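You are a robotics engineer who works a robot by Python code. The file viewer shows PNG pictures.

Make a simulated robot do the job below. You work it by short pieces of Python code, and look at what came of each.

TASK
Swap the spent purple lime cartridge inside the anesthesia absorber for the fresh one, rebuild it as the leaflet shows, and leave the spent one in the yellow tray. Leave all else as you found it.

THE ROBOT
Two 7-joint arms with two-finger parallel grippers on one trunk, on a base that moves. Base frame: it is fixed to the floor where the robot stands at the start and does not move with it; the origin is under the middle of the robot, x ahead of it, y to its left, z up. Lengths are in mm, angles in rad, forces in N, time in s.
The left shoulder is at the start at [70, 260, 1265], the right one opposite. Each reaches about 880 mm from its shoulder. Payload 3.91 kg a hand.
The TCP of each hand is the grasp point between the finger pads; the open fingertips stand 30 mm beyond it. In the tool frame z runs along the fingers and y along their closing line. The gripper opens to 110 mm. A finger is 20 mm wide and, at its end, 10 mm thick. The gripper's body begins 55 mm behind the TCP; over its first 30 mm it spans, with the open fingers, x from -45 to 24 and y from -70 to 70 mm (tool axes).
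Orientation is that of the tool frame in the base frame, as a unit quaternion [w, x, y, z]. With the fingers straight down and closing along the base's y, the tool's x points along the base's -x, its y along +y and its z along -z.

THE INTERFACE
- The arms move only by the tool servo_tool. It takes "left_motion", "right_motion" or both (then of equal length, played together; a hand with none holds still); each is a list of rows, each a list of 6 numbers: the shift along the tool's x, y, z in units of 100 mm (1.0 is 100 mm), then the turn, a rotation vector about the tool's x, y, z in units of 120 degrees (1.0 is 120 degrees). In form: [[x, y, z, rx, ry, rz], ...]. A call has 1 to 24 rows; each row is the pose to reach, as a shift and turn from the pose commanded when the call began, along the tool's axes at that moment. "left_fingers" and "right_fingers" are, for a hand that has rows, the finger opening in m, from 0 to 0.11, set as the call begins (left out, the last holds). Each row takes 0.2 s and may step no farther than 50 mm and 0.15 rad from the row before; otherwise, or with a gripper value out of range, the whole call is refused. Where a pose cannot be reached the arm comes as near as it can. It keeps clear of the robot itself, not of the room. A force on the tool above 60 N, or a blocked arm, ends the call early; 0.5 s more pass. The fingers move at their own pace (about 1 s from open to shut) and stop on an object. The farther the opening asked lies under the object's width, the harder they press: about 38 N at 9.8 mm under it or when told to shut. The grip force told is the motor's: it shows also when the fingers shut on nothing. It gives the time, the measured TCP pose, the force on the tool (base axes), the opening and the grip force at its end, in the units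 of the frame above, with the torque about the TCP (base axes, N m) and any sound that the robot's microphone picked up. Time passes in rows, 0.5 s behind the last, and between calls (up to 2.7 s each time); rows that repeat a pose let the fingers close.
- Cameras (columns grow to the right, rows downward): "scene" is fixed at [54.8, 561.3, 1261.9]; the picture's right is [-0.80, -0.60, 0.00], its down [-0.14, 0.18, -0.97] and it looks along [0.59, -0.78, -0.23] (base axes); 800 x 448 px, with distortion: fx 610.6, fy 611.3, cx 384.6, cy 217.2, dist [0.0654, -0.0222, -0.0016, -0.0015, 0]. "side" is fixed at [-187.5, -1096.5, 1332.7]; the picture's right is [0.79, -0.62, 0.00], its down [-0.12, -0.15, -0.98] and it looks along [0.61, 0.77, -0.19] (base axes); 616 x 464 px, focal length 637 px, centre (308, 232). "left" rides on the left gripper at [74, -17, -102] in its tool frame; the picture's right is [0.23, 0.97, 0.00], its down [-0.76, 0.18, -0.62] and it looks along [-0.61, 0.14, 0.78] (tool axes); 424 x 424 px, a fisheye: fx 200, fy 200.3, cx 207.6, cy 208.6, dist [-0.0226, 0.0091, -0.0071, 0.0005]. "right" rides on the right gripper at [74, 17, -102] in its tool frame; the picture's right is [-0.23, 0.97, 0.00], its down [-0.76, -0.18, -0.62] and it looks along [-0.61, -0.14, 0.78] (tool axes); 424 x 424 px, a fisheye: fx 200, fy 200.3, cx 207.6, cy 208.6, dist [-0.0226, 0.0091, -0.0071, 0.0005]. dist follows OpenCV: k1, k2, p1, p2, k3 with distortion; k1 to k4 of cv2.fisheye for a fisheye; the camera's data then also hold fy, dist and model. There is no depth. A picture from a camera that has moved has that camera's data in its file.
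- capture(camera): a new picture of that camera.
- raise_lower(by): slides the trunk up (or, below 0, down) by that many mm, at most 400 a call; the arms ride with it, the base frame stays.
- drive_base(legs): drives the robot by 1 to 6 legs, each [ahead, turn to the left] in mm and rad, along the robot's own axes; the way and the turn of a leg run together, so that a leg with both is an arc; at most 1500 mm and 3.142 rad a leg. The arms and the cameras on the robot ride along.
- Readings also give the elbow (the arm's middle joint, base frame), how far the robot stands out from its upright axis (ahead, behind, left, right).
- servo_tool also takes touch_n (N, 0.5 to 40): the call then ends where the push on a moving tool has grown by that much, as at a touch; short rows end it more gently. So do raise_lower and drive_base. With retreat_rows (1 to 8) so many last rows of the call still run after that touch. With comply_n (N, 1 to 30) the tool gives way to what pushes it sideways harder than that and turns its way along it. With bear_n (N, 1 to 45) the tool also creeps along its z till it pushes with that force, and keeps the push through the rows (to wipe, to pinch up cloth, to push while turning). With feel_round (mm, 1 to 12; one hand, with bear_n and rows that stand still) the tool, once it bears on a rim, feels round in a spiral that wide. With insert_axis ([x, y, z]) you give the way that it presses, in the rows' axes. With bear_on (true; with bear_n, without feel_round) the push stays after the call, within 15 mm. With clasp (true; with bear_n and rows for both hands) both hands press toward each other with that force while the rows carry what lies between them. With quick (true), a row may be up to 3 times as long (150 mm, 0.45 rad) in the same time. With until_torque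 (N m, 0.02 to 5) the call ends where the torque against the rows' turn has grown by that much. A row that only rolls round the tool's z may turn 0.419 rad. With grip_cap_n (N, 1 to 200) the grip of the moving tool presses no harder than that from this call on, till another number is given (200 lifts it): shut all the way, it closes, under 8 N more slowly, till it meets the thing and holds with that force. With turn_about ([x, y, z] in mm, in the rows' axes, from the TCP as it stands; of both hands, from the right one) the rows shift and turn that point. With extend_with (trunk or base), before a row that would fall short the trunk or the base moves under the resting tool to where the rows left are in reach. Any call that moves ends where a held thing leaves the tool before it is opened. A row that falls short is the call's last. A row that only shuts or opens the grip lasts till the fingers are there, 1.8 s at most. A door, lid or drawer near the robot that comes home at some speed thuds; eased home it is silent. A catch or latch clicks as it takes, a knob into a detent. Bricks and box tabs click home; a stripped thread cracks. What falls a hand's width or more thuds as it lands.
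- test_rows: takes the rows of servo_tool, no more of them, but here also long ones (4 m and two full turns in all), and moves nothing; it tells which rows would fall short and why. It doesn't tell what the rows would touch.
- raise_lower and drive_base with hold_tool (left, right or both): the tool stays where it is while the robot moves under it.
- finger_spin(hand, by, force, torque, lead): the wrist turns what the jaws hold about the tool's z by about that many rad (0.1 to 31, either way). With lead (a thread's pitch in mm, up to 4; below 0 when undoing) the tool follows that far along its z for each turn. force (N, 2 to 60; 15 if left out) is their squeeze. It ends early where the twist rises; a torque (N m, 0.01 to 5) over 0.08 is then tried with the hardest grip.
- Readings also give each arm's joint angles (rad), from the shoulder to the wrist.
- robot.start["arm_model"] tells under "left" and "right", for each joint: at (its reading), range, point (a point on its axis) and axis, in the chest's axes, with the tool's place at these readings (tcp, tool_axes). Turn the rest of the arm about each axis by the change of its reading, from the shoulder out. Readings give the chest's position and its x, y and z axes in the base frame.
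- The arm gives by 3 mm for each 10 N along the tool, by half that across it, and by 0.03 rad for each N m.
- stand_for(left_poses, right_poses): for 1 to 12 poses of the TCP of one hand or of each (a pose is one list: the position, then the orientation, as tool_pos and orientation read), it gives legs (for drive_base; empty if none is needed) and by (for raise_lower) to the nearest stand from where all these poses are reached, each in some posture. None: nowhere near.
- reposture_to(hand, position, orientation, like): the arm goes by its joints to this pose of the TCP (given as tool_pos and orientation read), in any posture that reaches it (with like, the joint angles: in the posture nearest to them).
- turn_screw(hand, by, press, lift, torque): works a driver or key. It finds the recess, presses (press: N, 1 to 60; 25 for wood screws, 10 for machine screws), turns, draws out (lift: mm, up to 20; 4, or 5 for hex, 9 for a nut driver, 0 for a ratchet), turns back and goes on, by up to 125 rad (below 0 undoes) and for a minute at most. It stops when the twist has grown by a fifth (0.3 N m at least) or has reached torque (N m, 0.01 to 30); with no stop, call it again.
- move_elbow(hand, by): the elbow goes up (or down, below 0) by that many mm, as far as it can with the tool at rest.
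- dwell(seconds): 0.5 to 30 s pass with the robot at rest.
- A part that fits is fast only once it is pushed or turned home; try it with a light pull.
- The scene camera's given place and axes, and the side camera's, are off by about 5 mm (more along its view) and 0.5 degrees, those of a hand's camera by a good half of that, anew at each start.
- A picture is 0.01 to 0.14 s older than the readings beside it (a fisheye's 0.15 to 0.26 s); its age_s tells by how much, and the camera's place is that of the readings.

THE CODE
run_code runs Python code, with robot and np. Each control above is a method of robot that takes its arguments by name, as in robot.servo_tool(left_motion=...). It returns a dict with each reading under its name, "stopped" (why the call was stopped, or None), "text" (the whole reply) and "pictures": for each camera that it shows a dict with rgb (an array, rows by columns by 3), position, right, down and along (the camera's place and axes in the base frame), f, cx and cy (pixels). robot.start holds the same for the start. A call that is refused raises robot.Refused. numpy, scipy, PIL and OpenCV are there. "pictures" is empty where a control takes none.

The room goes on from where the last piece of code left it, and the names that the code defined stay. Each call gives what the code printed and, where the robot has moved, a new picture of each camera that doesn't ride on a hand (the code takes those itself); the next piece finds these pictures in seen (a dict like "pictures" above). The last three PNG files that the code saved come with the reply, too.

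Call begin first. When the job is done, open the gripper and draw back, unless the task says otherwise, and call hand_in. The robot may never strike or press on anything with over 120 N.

Request:
begin()

```text
The code runs in /workdir/runs/start0.
t: 0.0
left_tool_pos: [456.5, -26.2, 1235.1]
left_orientation: [0.0, 0.001, 1.0, 0.0]
left_force: [-0.4, -0.9, -0.7]
left_ft_torque: [-0.02, -0.02, -0.01]
left_gripper_width: 109.8
left_grasp_force: 0.1
left_joint angles: [2.445, -0.096, -2.03, 1.616, -0.955, 0.843, -2.934]
left_elbow: [318.5, 194.6, 1545.0]
right_tool_pos: [320.1, -479.6, 1222.6]
right_orientation: [0.0, 0.001, 1.0, 0.0]
right_force: [-0.2, -0.5, -0.1]
right_ft_torque: [-0.01, 0.01, -0.04]
right_gripper_width: 109.9
right_grasp_force: 0.0
right_joint angles: [0.089, 2.286, 0.091, 2.213, -1.223, 0.665, 2.335]
right_elbow: [82.7, -541.8, 1518.4]
trunk travel left (down, up): [-775.0, 165.0]
robot x, y, heading: [-0.5, -0.3, -0.005]
stands out: [506.0, 284.0, 323.0, 628.0]
chest position: [-0.3, -0.8, 1264.0]
chest axes: [[1.0, 0.0, -0.0001], [0.0, 1.0, 0.0002], [0.0001, -0.0002, 1.0]]
at 0 s; pictures: scene, side
```

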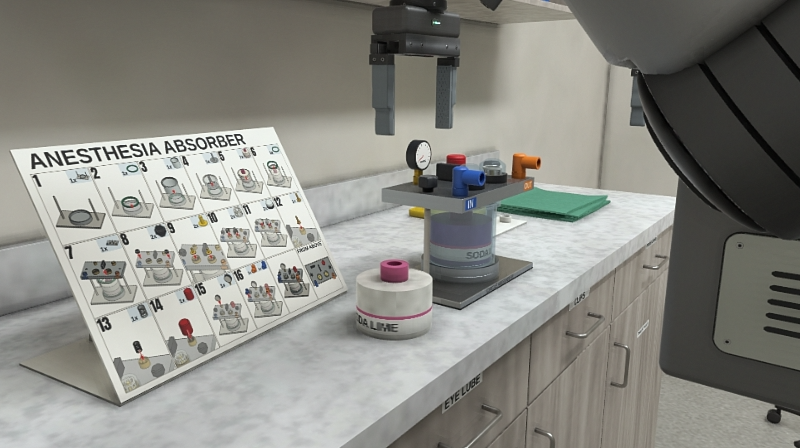

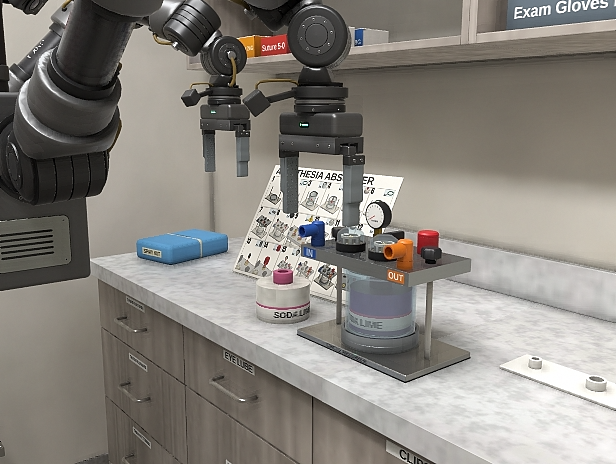

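```python
from PIL import Image
import cv2, json
print(robot.start.keys())
print(robot.start['arm_model'])
def save(p,name,scale=1,crop=None):
    im=Image.fromarray(np.asarray(p['rgb']).astype(np.uint8))
    if crop: im=im.crop(crop)
    if scale!=1: im=im.resize((int(im.width*scale),int(im.height*scale)),Image.LANCZOS)
    im.save(name)
L=robot.capture(camera='left'); R=robot.capture(camera='right')
print(L['text']); print({k:v for k,v in L['pictures']['left'].items() if k!='rgb'})
save(L['pictures']['left'],'l.png',2); save(R['pictures']['right'],'r.png',2)
save(robot.start['pictures']['scene'],'s.png',3,(0,110,360,420))
```

```text
dict_keys(['stopped', 'text', 't', 'left_tool_pos', 'left_orientation', 'left_force', 'left_ft_torque', 'left_gripper_width', 'left_grasp_force', 'left_joint angles', 'left_elbow', 'right_tool_pos', 'right_orientation', 'right_force', 'right_ft_torque', 'right_gripper_width', 'right_grasp_force', 'right_joint angles', 'right_elbow', 'trunk travel left (down, up)', 'robot x, y, heading', 'stands out', 'chest position', 'chest axes', 'pictures', 'arm_model'])
{'left': {'at': [2.44538, -0.09617, -2.02982, 1.6167, -0.95417, 0.84352, -2.93442], 'range': [[-1.15192, 2.96706], [-0.40143, 2.56563], [-2.56563, 2.56563], [0.03491, 2.51327], [-1.46608, 1.46608], [-2.00713, 2.00713], [-3.00197, 3.00197]], 'point': [[69.8, 188.1, 0.0], [69.8, 260.5, 0.0], [142.3, 249.6, 86.7], [320.2, 196.5, 278.2], [399.6, -13.6, 212.1], [456.3, -25.5, 160.6], [456.3, -25.5, 105.6]], 'axis': [[0.0, -1.0, 0.0002], [-0.7673, 0.0002, 0.6413], [-0.6383, 0.0958, -0.7638], [0.7152, 0.4408, -0.5424], [-0.6507, 0.1366, -0.747], [0.2053, 0.9787, 0.0001], [0.0, -0.0001, 1.0]], 'slides': [False, False, False, False, False, False, False], 'tcp': [456.3, -25.5, -29.4], 'tool_axes':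 [[-1.0, -0.0004, 0.0], [-0.0004, 1.0, 0.0001], [0.0, 0.0001, -1.0]]}, 'right': {'at': [0.08866, 2.28638, 0.09058, 2.21273, -1.22348, 0.66584, 2.33612], 'range': [[-1.15192, 2.96706], [-0.40143, 2.56563], [-2.56563, 2.56563], [0.03491, 2.51327], [-1.46608, 1.46608], [-2.00713, 2.00713], [-3.00197, 3.00197]], 'point': [[69.8, -187.5, 0.1], [69.8, -259.8, 0.1], [63.2, -345.5, 74.3], [78.4, -543.5, 252.3], [286.6, -445.3, 209.7], [319.8, -479.7, 148.7], [319.8, -479.6, 93.7]], 'axis': [[0.0, -1.0, 0.0002], [-0.9961, 0.0, -0.0887], [-0.0582, -0.7545, 0.6537], [-0.1568, 0.6536, 0.7405], [0.5438, -0.5687, 0.6171], [0.7218, 0.6921, 0.0018], [0.0008, 0.0017, -1.0]], 'slides': [False, False, False, False, False, False, False], 'tcp': [320.0, -479.4, -41.3], 'tool_axes': [[-1.0, 0.0009, -0.0008], [0.0009, 1.0, 0.0017], [0.0008, 0.0017, -1.0]]}}
taken
{'position': array([ 384.5,  -42.7, 1337.2]), 'right': array([-0.2271,  0.9738,  0.002 ]), 'down': array([0.762 , 0.1765, 0.623 ]), 'along': array([ 0.6064,  0.143 , -0.7823]), 'f': 200.0, 'cx': 207.6, 'cy': 208.6, 'fy': 200.3, 'dist': array([-0.0226,  0.0091, -0.0071,  0.0005]), 'model': 'fisheye', 'age_s': 0.243}
at 0 s; pictures: l.png, r.png, s.png
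```

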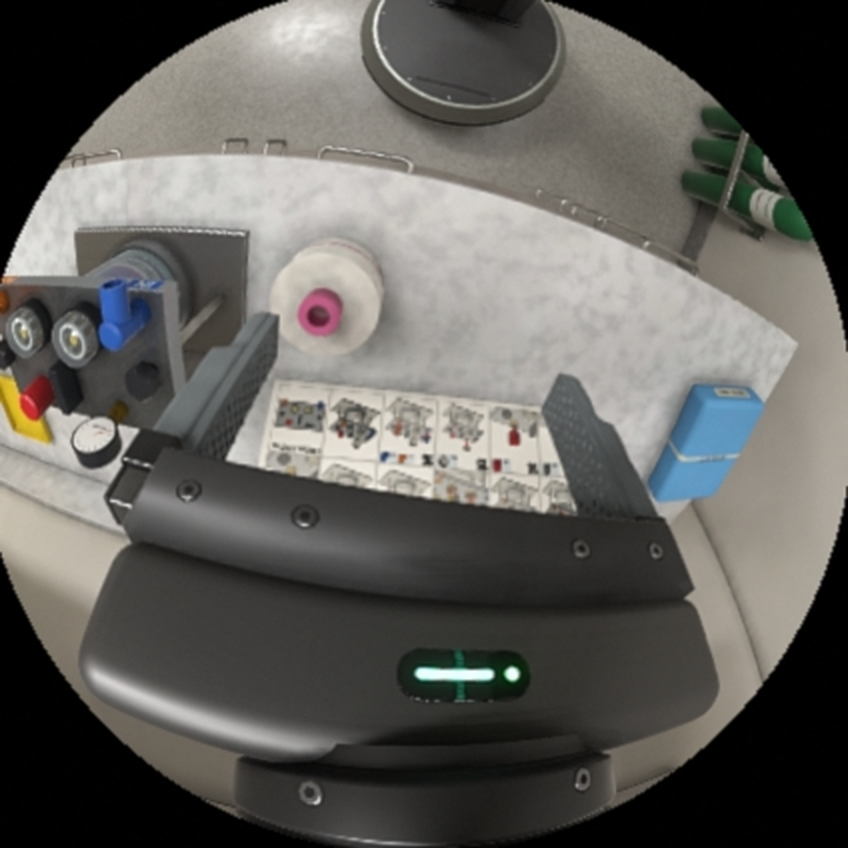

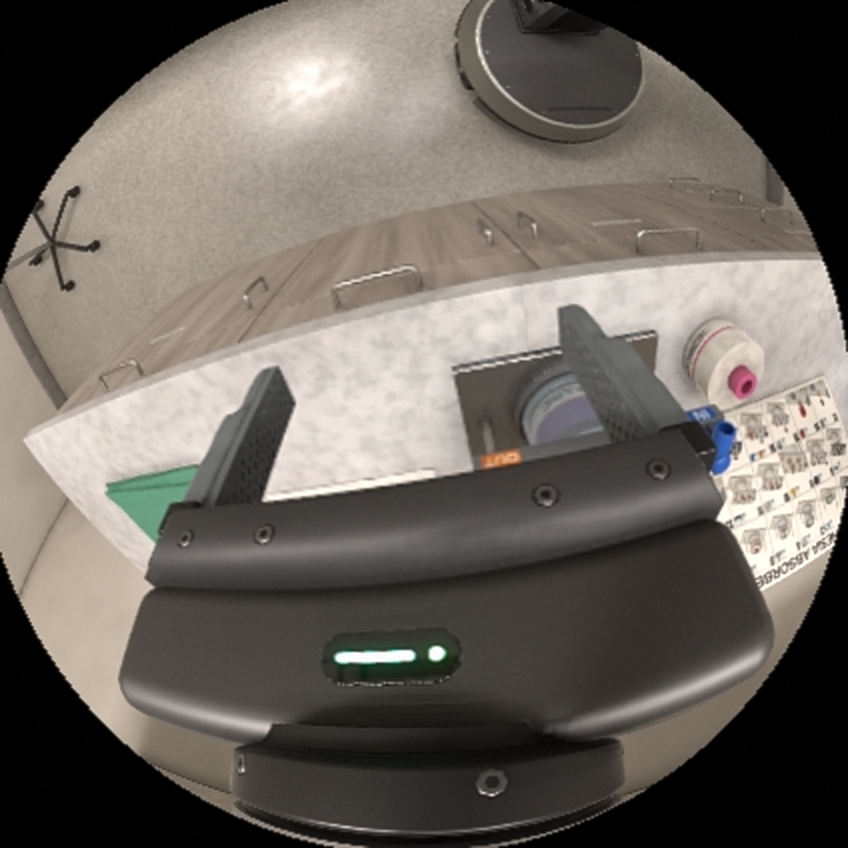

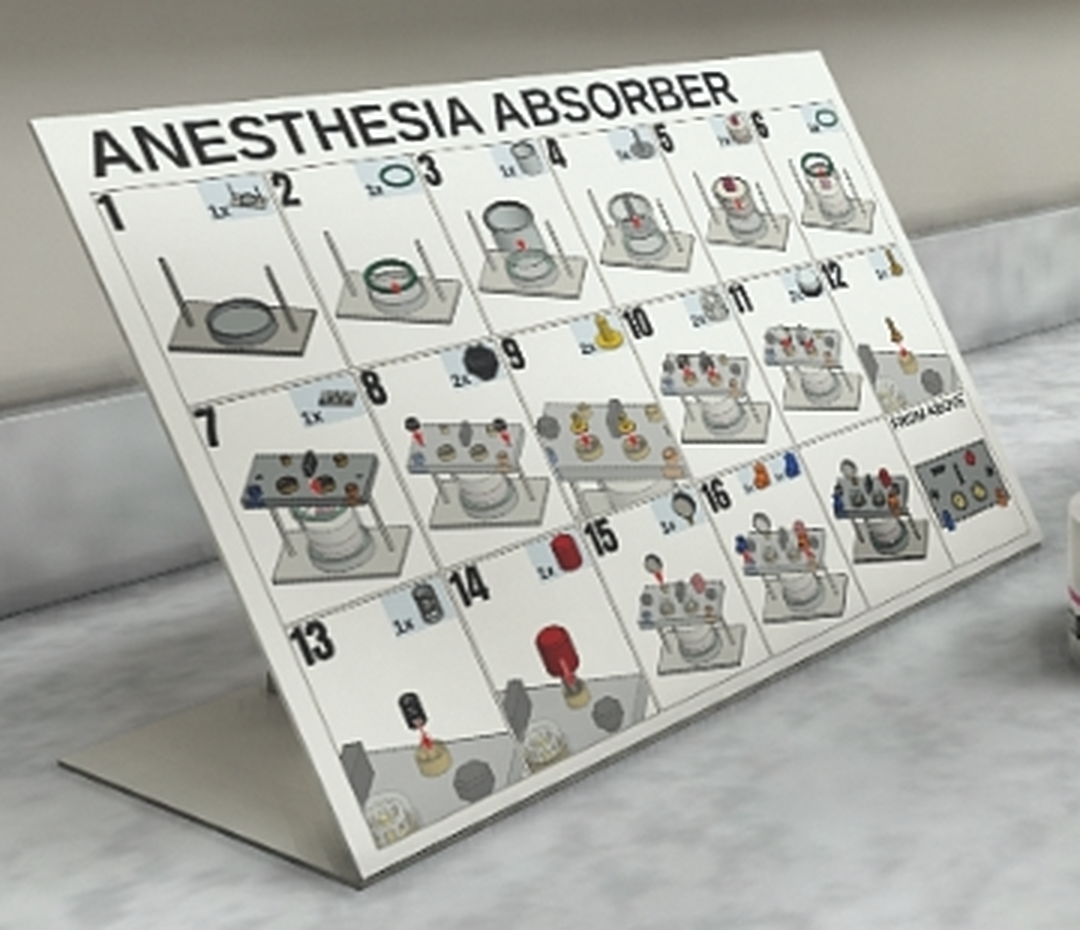

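```python
from scipy.spatial.transform import Rotation as Rot, Slerp
np.set_printoptions(precision=2,suppress=True)
S0=robot.start['pictures']
print({k:{a:b for a,b in v.items() if a!='rgb'} for k,v in S0.items()})
def Kof(p): return np.array([[p['f'],0,p['cx']],[0,p.get('fy',p['f']),p['cy']],[0,0,1.]])
def Rof(p):
    M=np.array([p['right'],p['down'],p['along']],float).T
    u,s,vt=np.linalg.svd(M); return u@vt
def ray(p,uv):
    pt=np.array([[uv]],float)
    if p.get('model')=='fisheye':
        x=(uv[0]-p['cx'])/p['f']; y=(uv[1]-p['cy'])/p['fy']; td=np.hypot(x,y); t=td; k=p['dist']
        for i in range(20):
            t=td/(1+k[0]*t**2+k[1]*t**4+k[2]*t**6+k[3]*t**8)
        d=np.array([x/max(td,1e-9)*np.sin(t),y/max(td,1e-9)*np.sin(t),np.cos(t)])
    else:
        dist=np.array(p['dist'],float) if p.get('dist') is not None else np.zeros(5)
        q=cv2.undistortPoints(pt,Kof(p),dist)[0,0]; d=np.array([q[0],q[1],1.])
    d=Rof(p)@d
    return np.array(p['position'],float),d/np.linalg.norm(d)
def proj(p,X):
    X=np.atleast_2d(np.array(X,float)); c=(X-p['position'])@Rof(p)
    if p.get('model')=='fisheye':
        r=np.hypot(c[:,0],c[:,1]); t=np.arctan2(r,c[:,2]); k=p['dist']
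        td=t*(1+k[0]*t**2+k[1]*t**4+k[2]*t**6+k[3]*t**8); r=np.maximum(r,1e-9)
        return np.stack([p['cx']+p['f']*td*c[:,0]/r,p['cy']+p['fy']*td*c[:,1]/r],1)
    dist=np.array(p['dist'],float) if p.get('dist') is not None else np.zeros(5)
    return cv2.projectPoints(c,np.zeros(3),np.zeros(3),Kof(p),dist)[0][:,0]
def tri(*obs):
    A=np.zeros((3,3));b=np.zeros(3);rs=[ray(p,uv) for p,uv in obs]
    for o,d in rs:
        M=np.eye(3)-np.outer(d,d);A+=M;b+=M@o
    X=np.linalg.solve(A,b)
    return X,np.array([np.linalg.norm(np.cross(X-o,d)) for o,d in rs])
def onz(p,uv,z):
    o,d=ray(p,uv); return o+d*(z-o[2])/d[2]
sc,sd=S0['scene'],S0['side']; l0=L['pictures']['left']; r0=R['pictures']['right']
print('pink',tri((sc,(394,264)),(sd,(283,271)),(l0,(160,157)),(r0,(372,191))))
print('gauge',tri((sc,(420,154)),(sd,(377,214)),(l0,(48,219))))
print('red',tri((sc,(456,156)),(sd,(428,232)),(l0,(16,202))))
print('base FR',tri((sc,(532,263)),(sd,(406,375)),(l0,(38,116)),(r0,(227,184))))
print('base FL',tri((sc,(461,304)),(sd,(297,330)),(l0,(124,116)),(r0,(328,166))))
for n,uv in dict(TL=(10,150),TR=(273,127),BL=(121,403),BR=(347,290)).items(): print(n,onz(sc,uv,900))
print(tri((sc,(273,127)),(sd,(404,177))))
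print(tri((sc,(121,403)),(sd,(234,270))))
```

```text
{'scene': {'position': array([  54.8,  561.3, 1261.9]), 'right': array([-0.8, -0.6,  0. ]), 'down': array([-0.14,  0.18, -0.97]), 'along': array([ 0.59, -0.78, -0.23]), 'f': 610.6, 'cx': 384.6, 'cy': 217.2, 'fy': 611.3, 'dist': array([ 0.07, -0.02, -0.  , -0.  ,  0.  ]), 'model': 'radial', 'age_s': 0.134}, 'right': {'position': array([ 245.7, -462.5, 1325.6]), 'right': array([0.23, 0.97, 0.  ]), 'down': array([ 0.76, -0.18,  0.62]), 'along': array([ 0.61, -0.14, -0.78]), 'f': 200.0, 'cx': 207.6, 'cy': 208.6, 'fy': 200.3, 'dist': array([-0.02,  0.01, -0.01,  0.  ]), 'model': 'fisheye', 'age_s': 0.204}, 'left': {'position': array([ 384.5,  -42.7, 1337.2]), 'right': array([-0.23,  0.97,  0.  ]), 'down': array([0.76, 0.18, 0.62]), 'along': array([ 0.61,  0.14, -0.78]), 'f': 200.0, 'cx': 207.6, 'cy': 208.6, 'fy': 200.3, 'dist': array([-0.02,  0.01, -0.01,  0.  ]), 'model': 'fisheye', 'age_s': 0.243}, 'side': {'position': array([ -187.5, -1096.5,  1332.7]), 'right': array([ 0.79, -0.62,  0.  ]), 'down': array([-0.12, -0.15, -0.98]), 'along': array([ 0.61,  0.77, -0.19]), 'f': 637.4, 'cx': 308.0, 'cy': 232.0, 'age_s': 0.102}}
pink (array([ 537.17,  -96.51, 1007.16]), array([3.36, 4.5 , 6.38, 6.  ]))
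gauge (array([ 616.66, -273.9 , 1139.73]), array([6.38, 1.54, 5.44]))
red (array([ 619.12, -392.61, 1122.6 ]), array([6.96, 3.66, 6.09]))
base FR (array([ 496.14, -470.27,  925.57]), array([6.93, 4.11, 8.06, 3.26]))
base FL (array([ 491.7 , -203.63,  925.4 ]), array([5.31, 4.13, 6.83, 4.73]))
TL [3279.35 -747.71  900.  ]
TR [ 3362.23 -2503.87   900.  ]
BL [673.8  232.46 900.  ]
BR [ 711.09 -202.86  900.  ]
(array([ 819.57, -147.04, 1181.22]), array([2.99, 2.99]))
(array([632.91, 254.39, 924.97]), array([0.92, 0.92]))
at 0 s; pictures: none, as the robot has not moved
```

```python
for uv in [(615,332),(480,289),(90,260),(440,440),(500,363),(535,364),(596,384)]: print(uv,onz(sd,uv,918))
for uv in [(675,197),(420,212),(505,218),(0,315),(360,440)]: print(uv,onz(sc,uv,918))
save(sd,'a.png',2); save(sc,'b.png',4,(360,120,620,330)); save(sd,'c.png',4,(240,180,500,400))
```

```text
(615, 332) [ 967.26 -557.39  918.  ]
(480, 289) [1005.26 -221.97  918.  ]
(90, 260) [394.56 619.12 918.  ]
(440, 440) [ 402.23 -615.9   918.  ]
(500, 363) [ 672.34 -513.31  918.  ]
(535, 364) [ 714.03 -551.31  918.  ]
(596, 384) [ 718.52 -652.63  918.  ]
(675, 197) [  434.92 -1332.97   918.  ]
(420, 212) [ 911.58 -730.96  918.  ]
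(505, 218) [ 704.66 -800.12  918.  ]
(0, 315) [1015.05  214.54  918.  ]
(360, 440) [393.02 150.96 918.  ]
at 0 s; pictures: a.png, b.png, c.png
```

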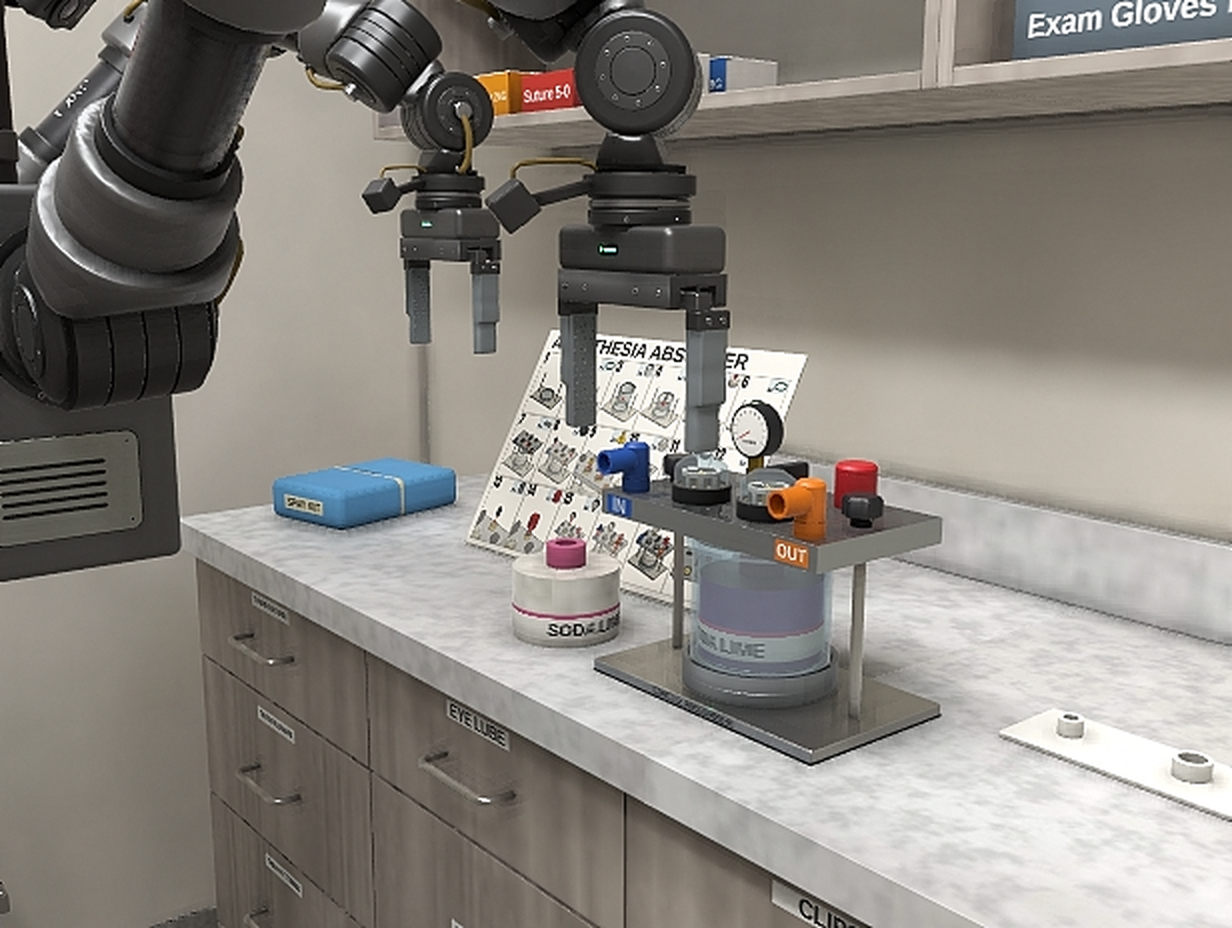

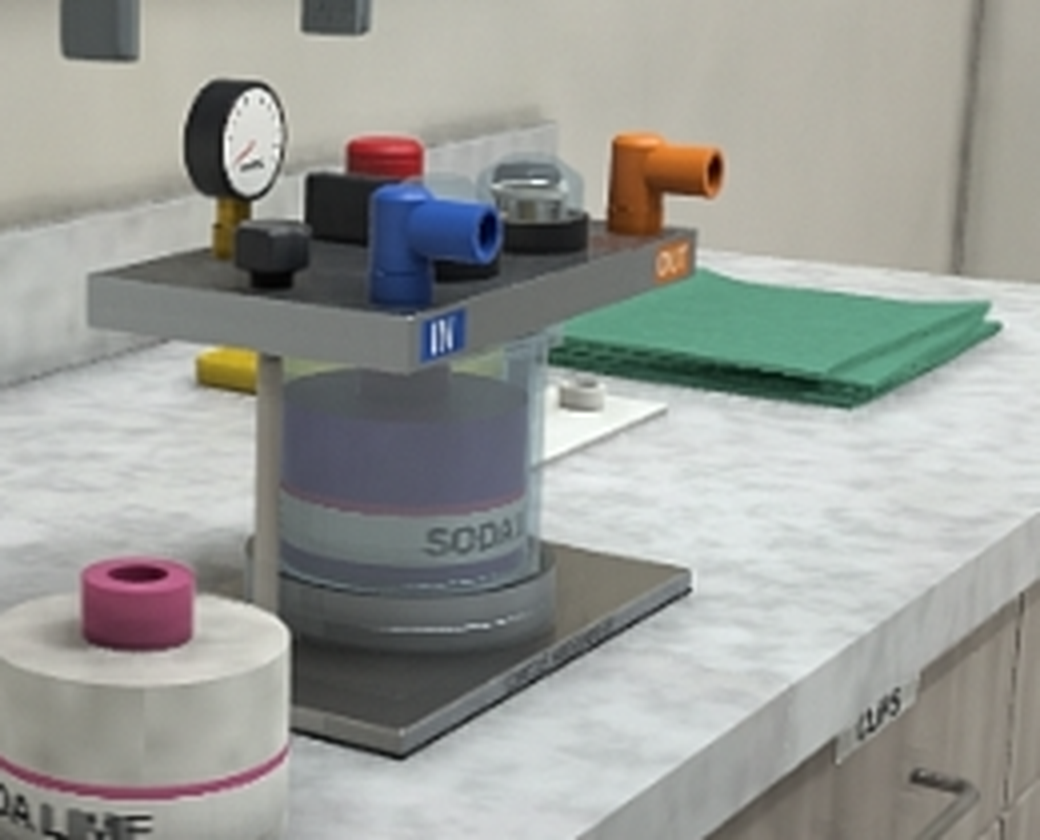

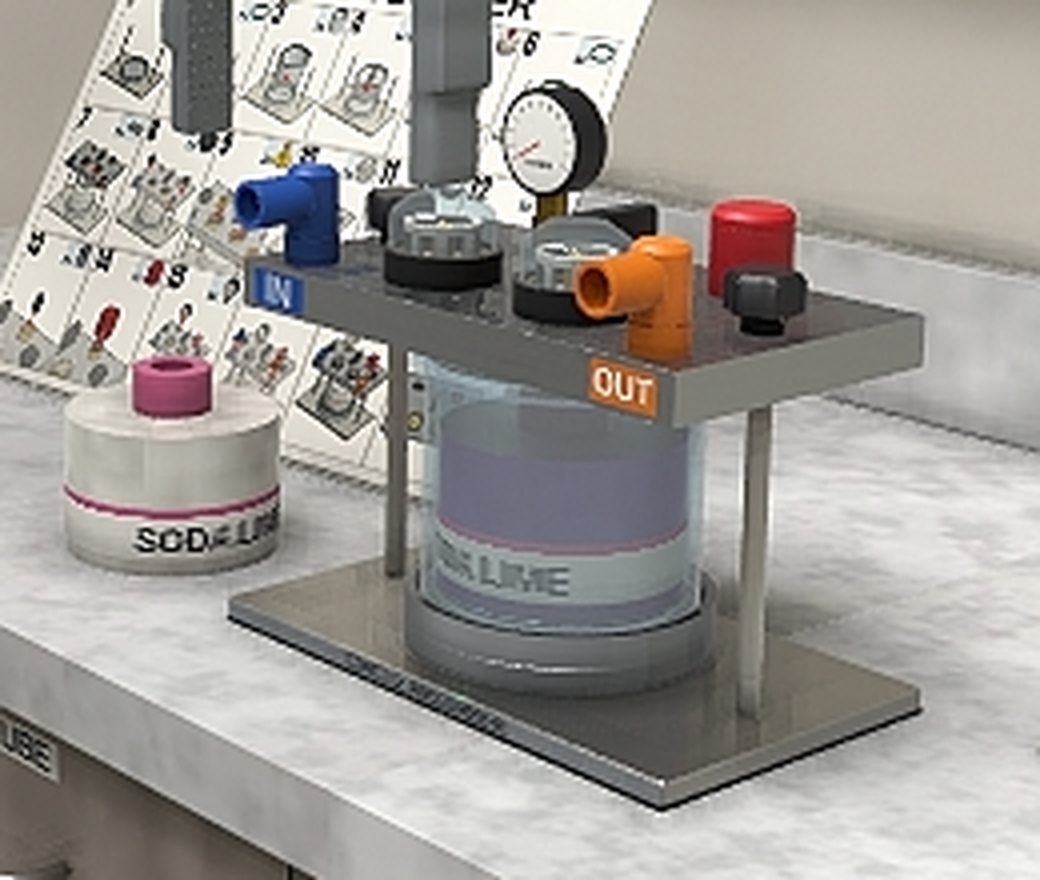

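```python
def onx(p,uv,x):
    o,d=ray(p,uv); return o+d*(x-o[0])/d[0]
a=onx(sd,(612,58),1030); b=onx(sd,(330,72),1030); print(a,b)
for uv in [(612,40),(470,47),(190,69),(350,58)]: print(onz(sd,uv,(a[2]+b[2])/2))
print(onx(sc,(490,23),1030),onx(sc,(400,3),1030))
state={'r':robot.start}
def upd(r):
    for k,v in r.items():
        if k not in('pictures',): state[k]=v
    state['r']=r
    return r
upd(robot.start)
def q2R(q): return Rot.from_quat([q[1],q[2],q[3],q[0]]).as_matrix()
def R2q(M):
    q=Rot.from_matrix(M).as_quat(); return [float(q[3]),float(q[0]),float(q[1]),float(q[2])]
def pose(h): return np.array(state[h+'_tool_pos'],float),q2R(state[h+'_orientation'])
RD=np.diag([-1.,1,-1])
def ori(yaw=0,tilt=0,roll=0):
    # yaw about base z (deg); tilt>0: fingers point forward (+x before yaw)
    return Rot.from_euler('z',yaw,degrees=True).as_matrix()@Rot.from_euler('y',-tilt,degrees=True).as_matrix()@Rot.from_euler('x',roll,degrees=True).as_matrix()@RD
def mkrows(p0,R0,ps,Rs):
    rows=[]
    for p,M in zip(ps,Rs):
        rows.append([float(x) for x in np.r_[R0.T@(p-p0)/100, Rot.from_matrix(R0.T@M).as_rotvec()/(2*np.pi/3)]])
    return rows
def interp(p0,R0,p1,R1,step,astep,smooth=True):
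    rv=Rot.from_matrix(R0.T@R1).as_rotvec()
    n=int(max(1,np.ceil(np.linalg.norm(p1-p0)/step),np.ceil(np.linalg.norm(rv)/astep)))
    s=np.arange(1,n+1)/n
    if smooth and n>=3:
        v=np.r_[0.33,0.67,np.ones(n-2),0.67,0.33]; s=np.cumsum(v)/v.sum()
    return [p0+(p1-p0)*t for t in s],[R0@Rot.from_rotvec(rv*t).as_matrix() for t in s]
def brief(h):
    r=state['r']; p,M=pose(h)
    print(h,'pos',p,'z',np.round(M[:,2],3).tolist(),'yaw %.1f'%np.degrees(np.arctan2(-M[0,1],M[1,1])),'F',state[h+'_force'],'T',state[h+'_ft_torque'],'w',state[h+'_gripper_width'],'g',state[h+'_grasp_force'],'stop:',r.get('stopped'),'t',state['t'])
    known=('t:','left_','right_','trunk travel','robot x','stands out','chest ')
    ex=[l for l in r['text'].split('\n') if l.strip() and not l.startswith(known)]
    if ex: print('   >>',' | '.join(ex))
def move(h,p=None,M=None,step=35,astep=0.12,fingers=None,d=None,quiet=False,hold=0,smooth=True,**kw):
    p0,R0=pose(h)
    p1=np.array(p,float) if p is not None else p0+np.array(d if d is not None else [0,0,0],float)
    R1=M if M is not None else R0
    while True:
        p0,R0=pose(h)
        ps,Rs=interp(p0,R0,p1,R1,step,astep,smooth)
        ps+= [p1]*hold; Rs+=[R1]*hold
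        last=len(ps)<=24
        args={h+'_motion':mkrows(p0,R0,ps[:24],Rs[:24])}
        if fingers is not None: args[h+'_fingers']=fingers
        r=upd(robot.servo_tool(**args,**kw))
        if last or r['stopped']: break
        if np.linalg.norm(pose(h)[0]-ps[23])>10: print('fell short'); break
    if not quiet or r['stopped']: brief(h)
    return r
def test(h,p,M):
    p0,R0=pose(h); r=robot.test_rows(**{h+'_motion':mkrows(p0,R0,[np.array(p,float)],[M])}); print(r['text'])
def grip(h,w,n=1,**kw):
    r=upd(robot.servo_tool(**{h+'_motion':[[0]*6]*n,h+'_fingers':w},**kw)); brief(h); return r
def cap(c): return robot.capture(camera=c)['pictures'][c]
def view(p,target,fov=60,size=900,up=(0,0,1),name=None):
    # virtual pinhole from the camera's place toward target
    o=np.array(p['position'],float); z=np.array(target,float)-o; z/=np.linalg.norm(z)
    x=np.cross(z,np.array(up,float)); x/=np.linalg.norm(x); y=np.cross(z,x)
    f=size/2/np.tan(np.radians(fov/2)); u,v=np.meshgrid(np.arange(size),np.arange(size))
    D=(u[...,None]-size/2)/f*x+(v[...,None]-size/2)/f*y+z
    m=proj(p,o+100*D.reshape(-1,3)).reshape(size,size,2).astype(np.float32)
    im=cv2.remap(np.asarray(p['rgb']).astype(np.uint8),m[...,0],m[...,1],cv2.INTER_CUBIC)
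    q=dict(rgb=im,position=o,right=x,down=y,along=z,f=f,cx=size/2,cy=size/2)
    if name: Image.fromarray(im).save(name)
    return q
test('left',[600,50,1150],ori(0,30))
```

```text
[1030.   -472.85 1422.72] [1030.    352.79 1430.77]
[ 744.13 -616.93 1426.74]
[ 672.61 -421.62 1426.74]
[ 607.7   403.57 1426.74]
[ 678.48 -126.57 1426.74]
[ 1030.   -1301.47  1423.72] [1030.   -802.23 1441.99]
every row is in reach
at 0 s; pictures: scene, side
```

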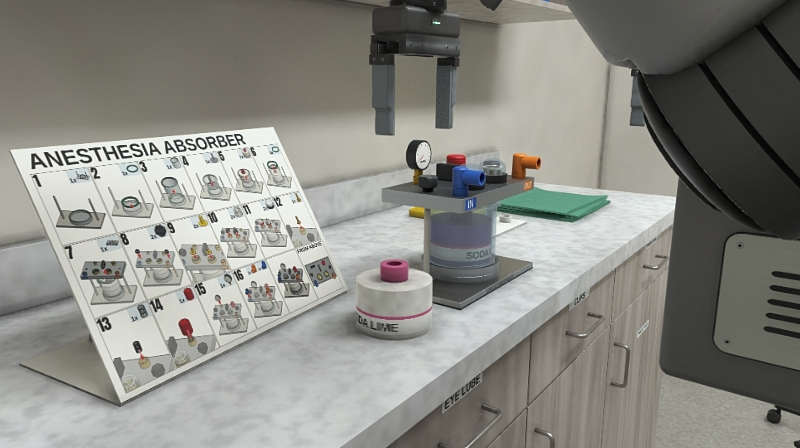

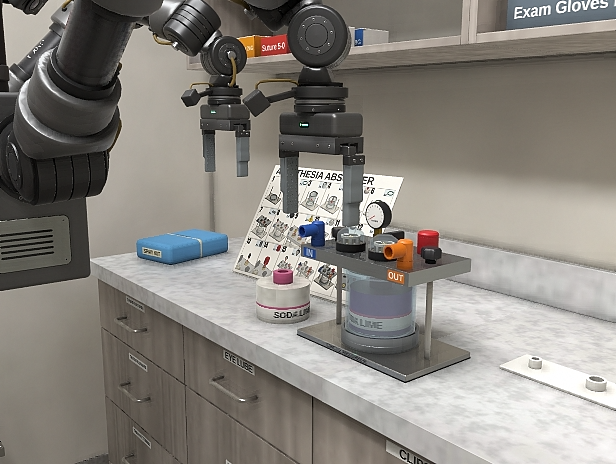

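```python
move('left',[520,50,1190],ori(0,40))
p=cap('left'); save(p,'a.png',2)
view(p,[735,50,1050],100,1000,name='b.png');
```

```text
left pos [ 518.6   50.  1190.6] z [0.639, -0.001, -0.769] yaw 0.1 F [0.5, -0.4, -0.6] T [-0.01, -0.02, 0.01] w 109.8 g 0.0 stop: None t 2.1
   >> left joints allow a turn about the tool's z of: [0.349, -5.76]
at 2 s; pictures: scene, side, a.png, b.png
```

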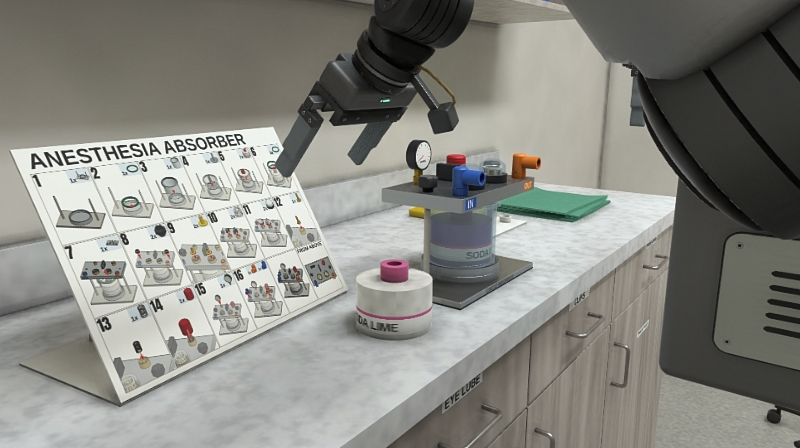

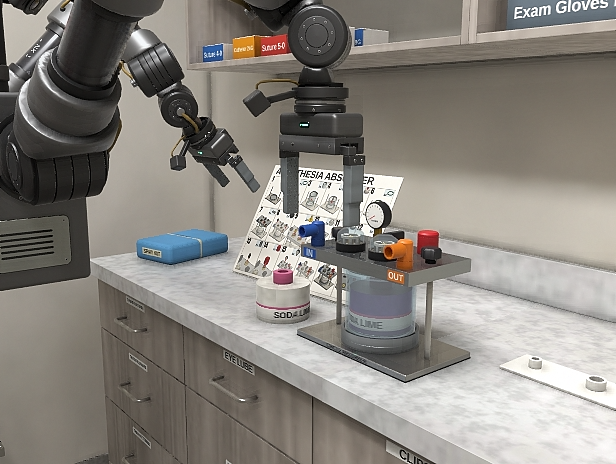

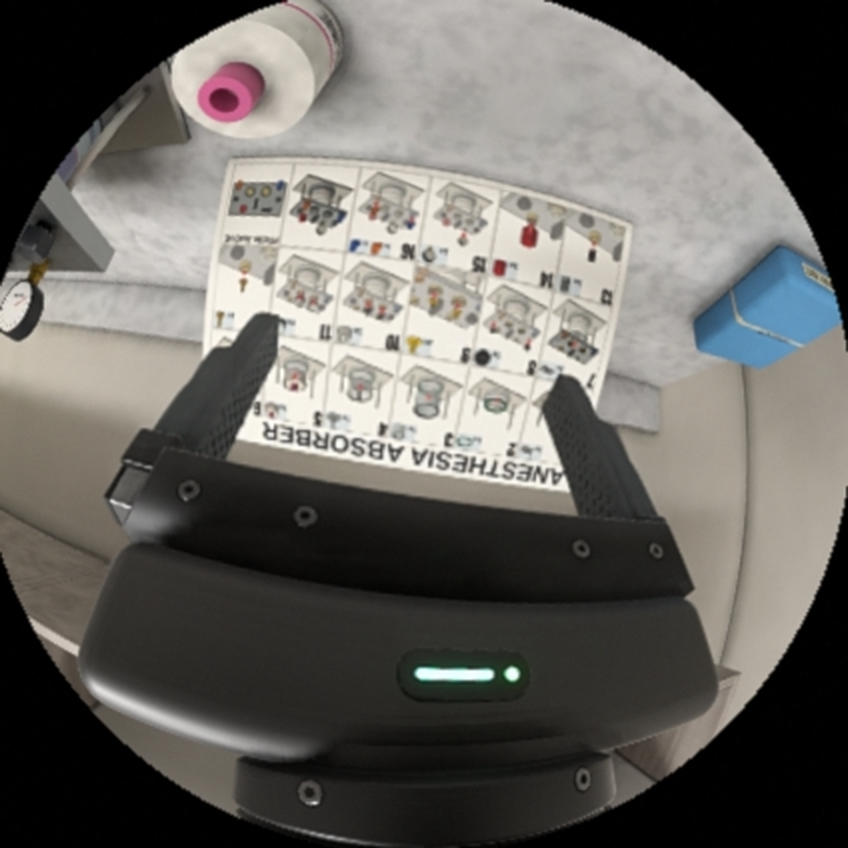

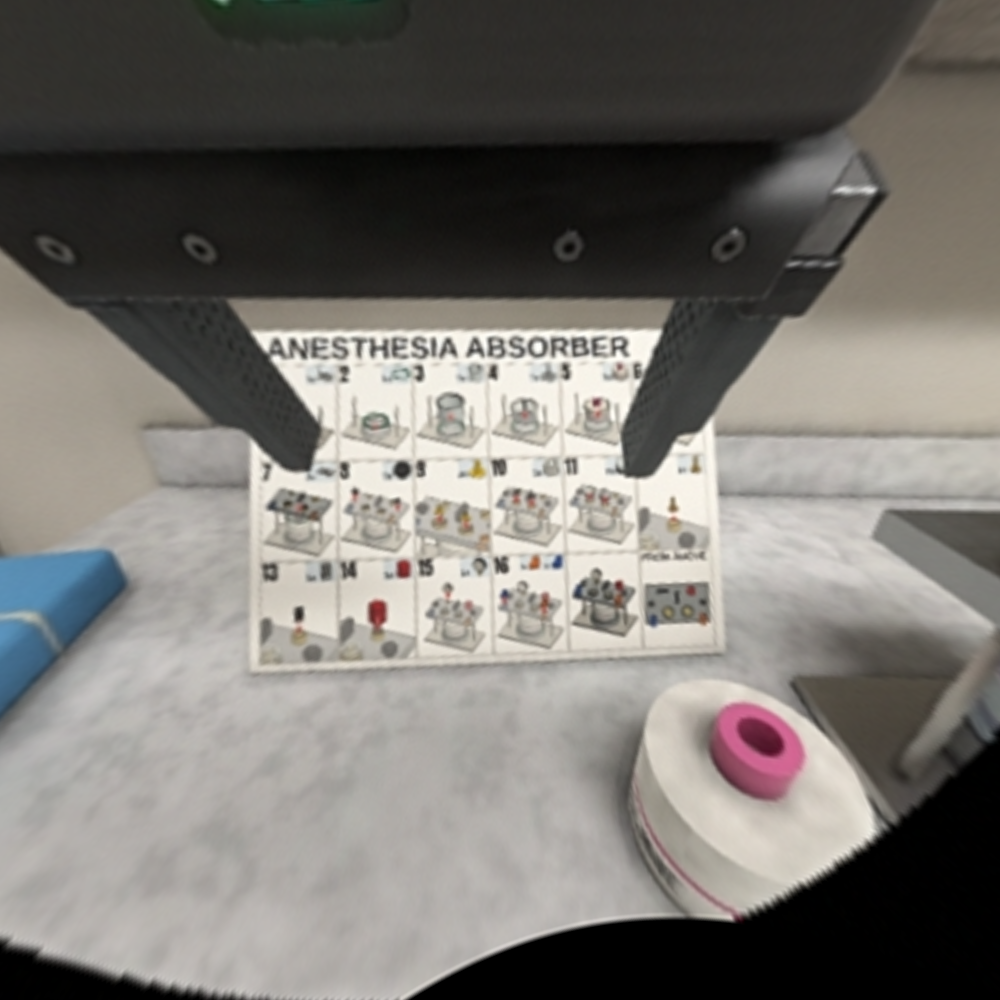

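```python
l1=p
BL=tri((sc,(121,403)),(sd,(234,270)),(l1,(316,111.5)));BR=tri((sc,(347,290)),(l1,(115,79)));TL=tri((sc,(10,150)),(sd,(276,165)));TR=tri((sc,(273,127)),(sd,(404,177)))
print(BL,BR,TL,TR)
P=np.array([BL[0],BR[0],TL[0],TR[0]]); lc=P.mean(0); ln=np.linalg.svd(P-lc)[2][2]; ln*=-np.sign(ln[0]); print(lc,ln)
lu=(P[1]+P[3]-P[0]-P[2]); lu/=np.linalg.norm(lu); lv=np.cross(ln,lu); print(lu,lv)
def ortho(p,c,u,v,w,h,s,name=None):
    a,b=np.meshgrid((np.arange(int(w*s))/s-w/2),(h/2-np.arange(int(h*s))/s))
    X=np.array(c,float)+a[...,None]*np.array(u,float)+b[...,None]*np.array(v,float)
    m=proj(p,X.reshape(-1,3)).reshape(X.shape[0],X.shape[1],2).astype(np.float32)
    im=cv2.remap(np.asarray(p['rgb']).astype(np.uint8),m[...,0],m[...,1],cv2.INTER_CUBIC)
    if name: Image.fromarray(im).save(name)
    return im
t=lc+lu*70+lv*75+ln*70; print(t)
move('left',t,ori(0,45))
p=cap('left'); ortho(p,lc+lu*70+lv*40,lu,lv,300,230,4,'a.png')
t=lc-lu*100+lv*45+ln*70
move('left',t,ori(0,45))
p=cap('left'); ortho(p,lc-lu*90+lv*30,lu,lv,260,250,4,'b.png')
t=lc+lu*80-lv*20+ln*70
move('left',t,ori(0,35))
p=cap('left'); ortho(p,lc+lu*90-lv*50,lu,lv,260,220,4,'c.png');
```

```text
(array([634.74, 256.05, 926.49]), array([3.63, 1.27, 4.75])) (array([ 680.06, -158.27,  922.76]), array([6.35, 6.35])) (array([ 776.69,  268.33, 1181.98]), array([1.09, 1.09])) (array([ 819.57, -147.04, 1181.22]), array([2.99, 2.99]))
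[ 727.76   54.77 1053.11] [-0.87 -0.1   0.48]
[ 0.11 -0.99 -0.01] [0.48 0.05 0.88]
[ 710.12  -18.04 1152.17]
left pos [ 708.8  -17.6 1150.2] z [0.712, 0.003, -0.702] yaw 0.3 F [-0.8, 0.0, -0.2] T [-0.01, -0.01, 0.04] w 109.8 g 0.0 stop: None t 5.0
   >> left joints allow a turn about the tool's z of: [0.0, -6.283]
left pos [ 691.7   73.2 1135.6] z [0.712, 0.003, -0.702] yaw 0.1 F [-0.6, 0.2, -0.1] T [-0.02, -0.02, 0.03] w 109.8 g 0.1 stop: None t 6.4
   >> left hand out of reach, approached as far as the arm can: row 4 (row 4: joint 3, 7 at its end (1 is at the shoulder); short by 13.0 mm and 0.017 rad) | left joints allow a turn about the tool's z of: [0.0, -6.283]
left pos [ 668.4  -35.1 1074. ] z [0.576, 0.006, -0.817] yaw 0.5 F [0.3, 0.5, -0.3] T [-0.02, -0.03, 0.03] w 109.8 g 0.1 stop: None t 8.6
   >> left joints allow a turn about the tool's z of: [0.0, -6.283]
at 9 s; pictures: scene, side, a.png, b.png, c.png
```

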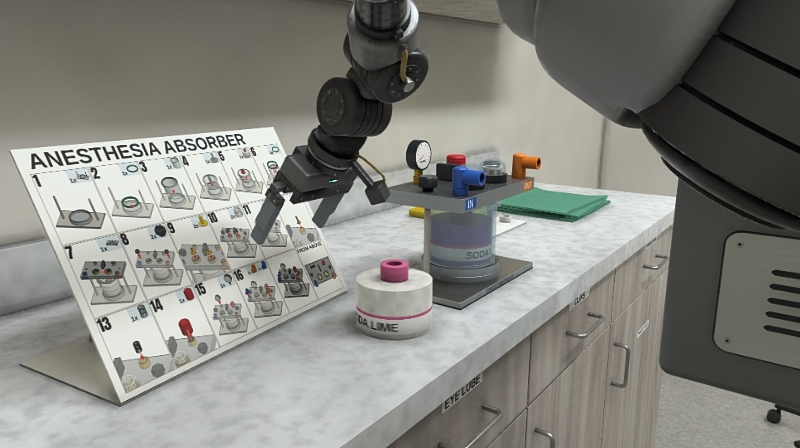

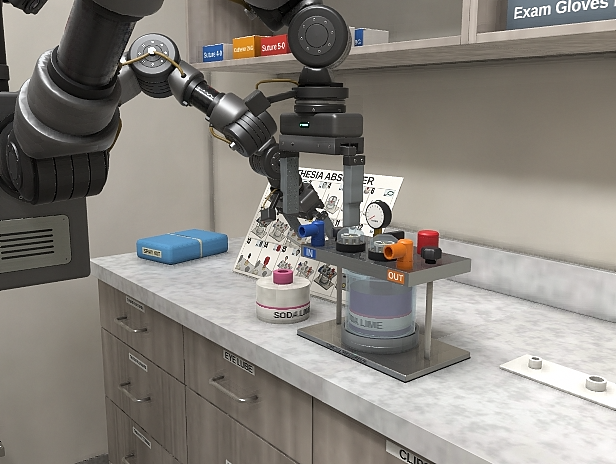

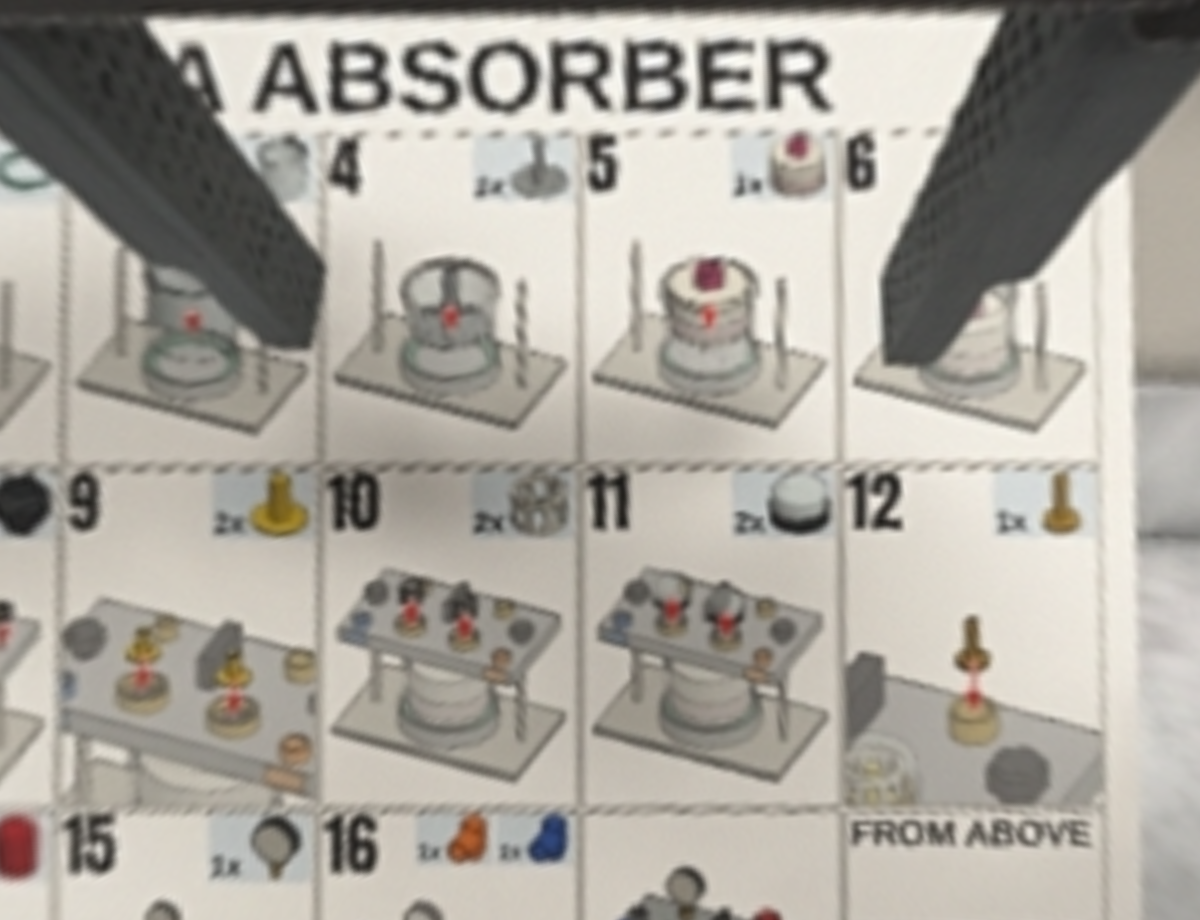

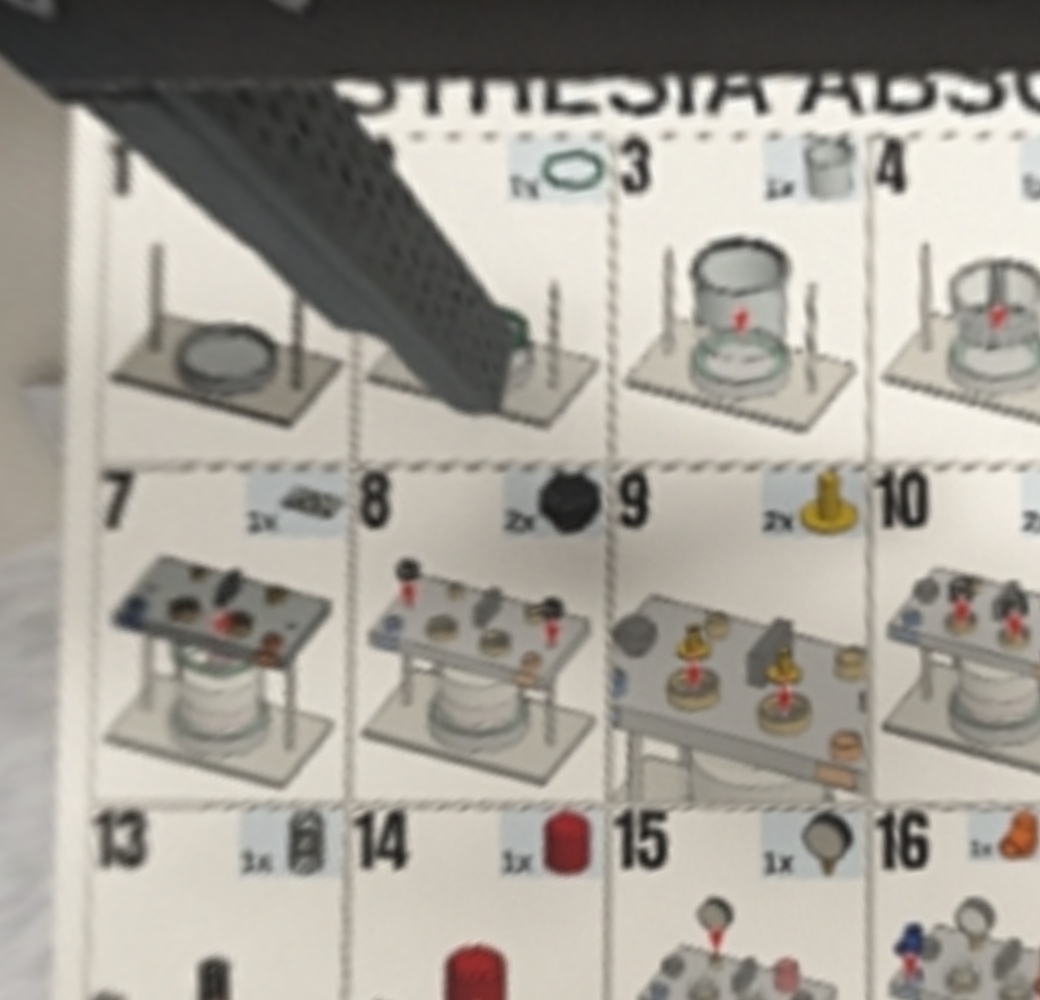

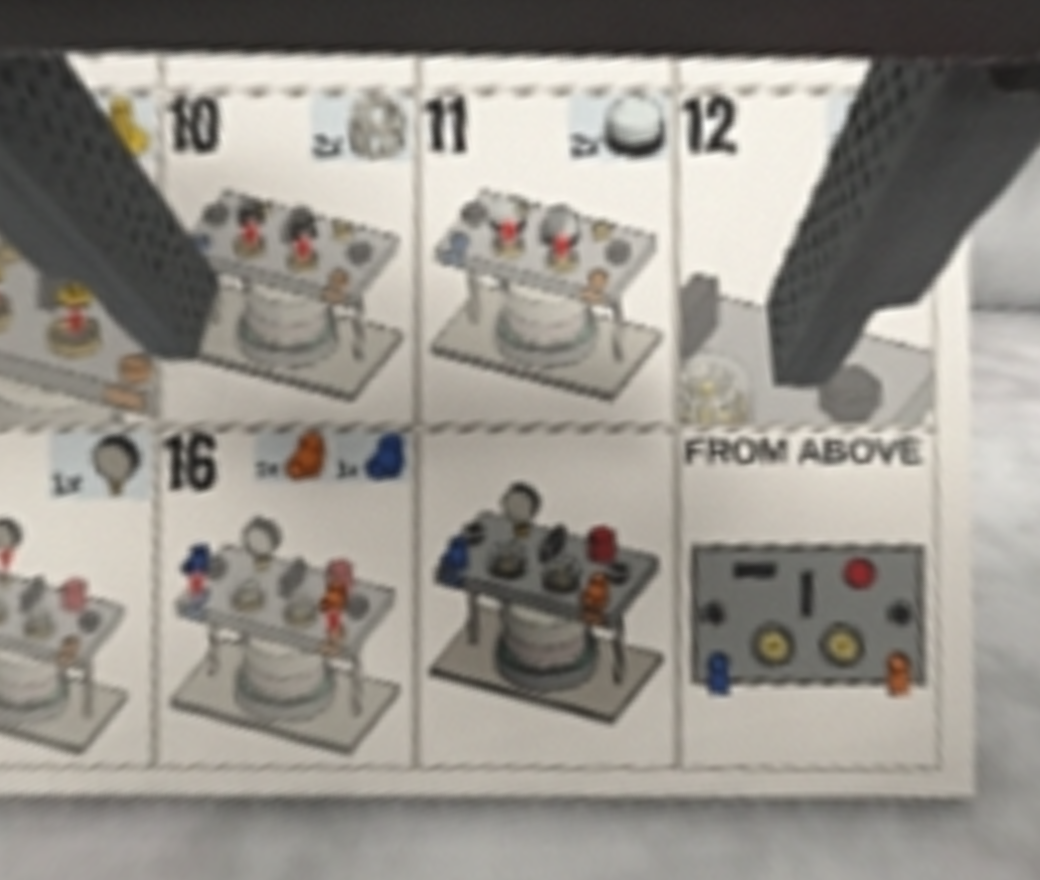

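```python
t=lc+lu*160+lv*70+ln*85; print(t)
move('left',lc+lu*80+lv*40+ln*100,ori(0,40))
move('left',t,ori(0,40))
p=cap('left'); ortho(p,lc+lu*130+lv*75,lu,lv,170,120,6,'a.png')
move('left',[480,-20,1220],ori(0,10))
move('right',[480,-600,1220],ori(0,20))
pr1=cap('right'); save(pr1,'b.png',2)
ortho(pr1,[700,-650,918],[0,-1,0],[1,0,0],900,700,1.2,'c.png');
```

```text
[ 704.17 -109.19 1154.53]
left pos [ 669.4  -32.9 1136.8] z [0.636, -0.004, -0.771] yaw -0.1 F [-0.8, 0.3, 0.7] T [0.02, 0.02, -0.02] w 109.8 g 0.0 stop: None t 10.2
   >> left joints allow a turn about the tool's z of: [0.0, -6.283]
left pos [ 678.   -56.2 1141. ] z [0.636, -0.004, -0.771] yaw -0.1 F [0.6, -0.5, -0.2] T [-0.03, 0.02, 0.02] w 109.8 g 0.0 stop: None t 11.9
   >> left hand out of reach, approached as far as the arm can: row 3 (row 3: the arm would meet the robot's body; short by 30.0 mm and 0.0 rad) | left joints allow a turn about the tool's z of: [0.0, -6.283]
left pos [ 480.1  -20.4 1223.4] z [0.183, 0.006, -0.983] yaw -0.2 F [-0.1, 0.3, 0.3] T [0.03, 0.0, 0.02] w 109.8 g 0.0 stop: None t 14.1
   >> left joints allow a turn about the tool's z of: [0.175, -5.934]
right pos [ 480.8 -596.6 1220.9] z [0.341, 0.001, -0.94] yaw 0.2 F [-1.0, -0.2, -0.4] T [0.0, 0.0, -0.03] w 109.9 g 0.1 stop: None t 16.9
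   >> right joints allow a turn about the tool's z of: [1.047, -5.236]
at 17 s; pictures: scene, side, a.png, b.png, c.png
```

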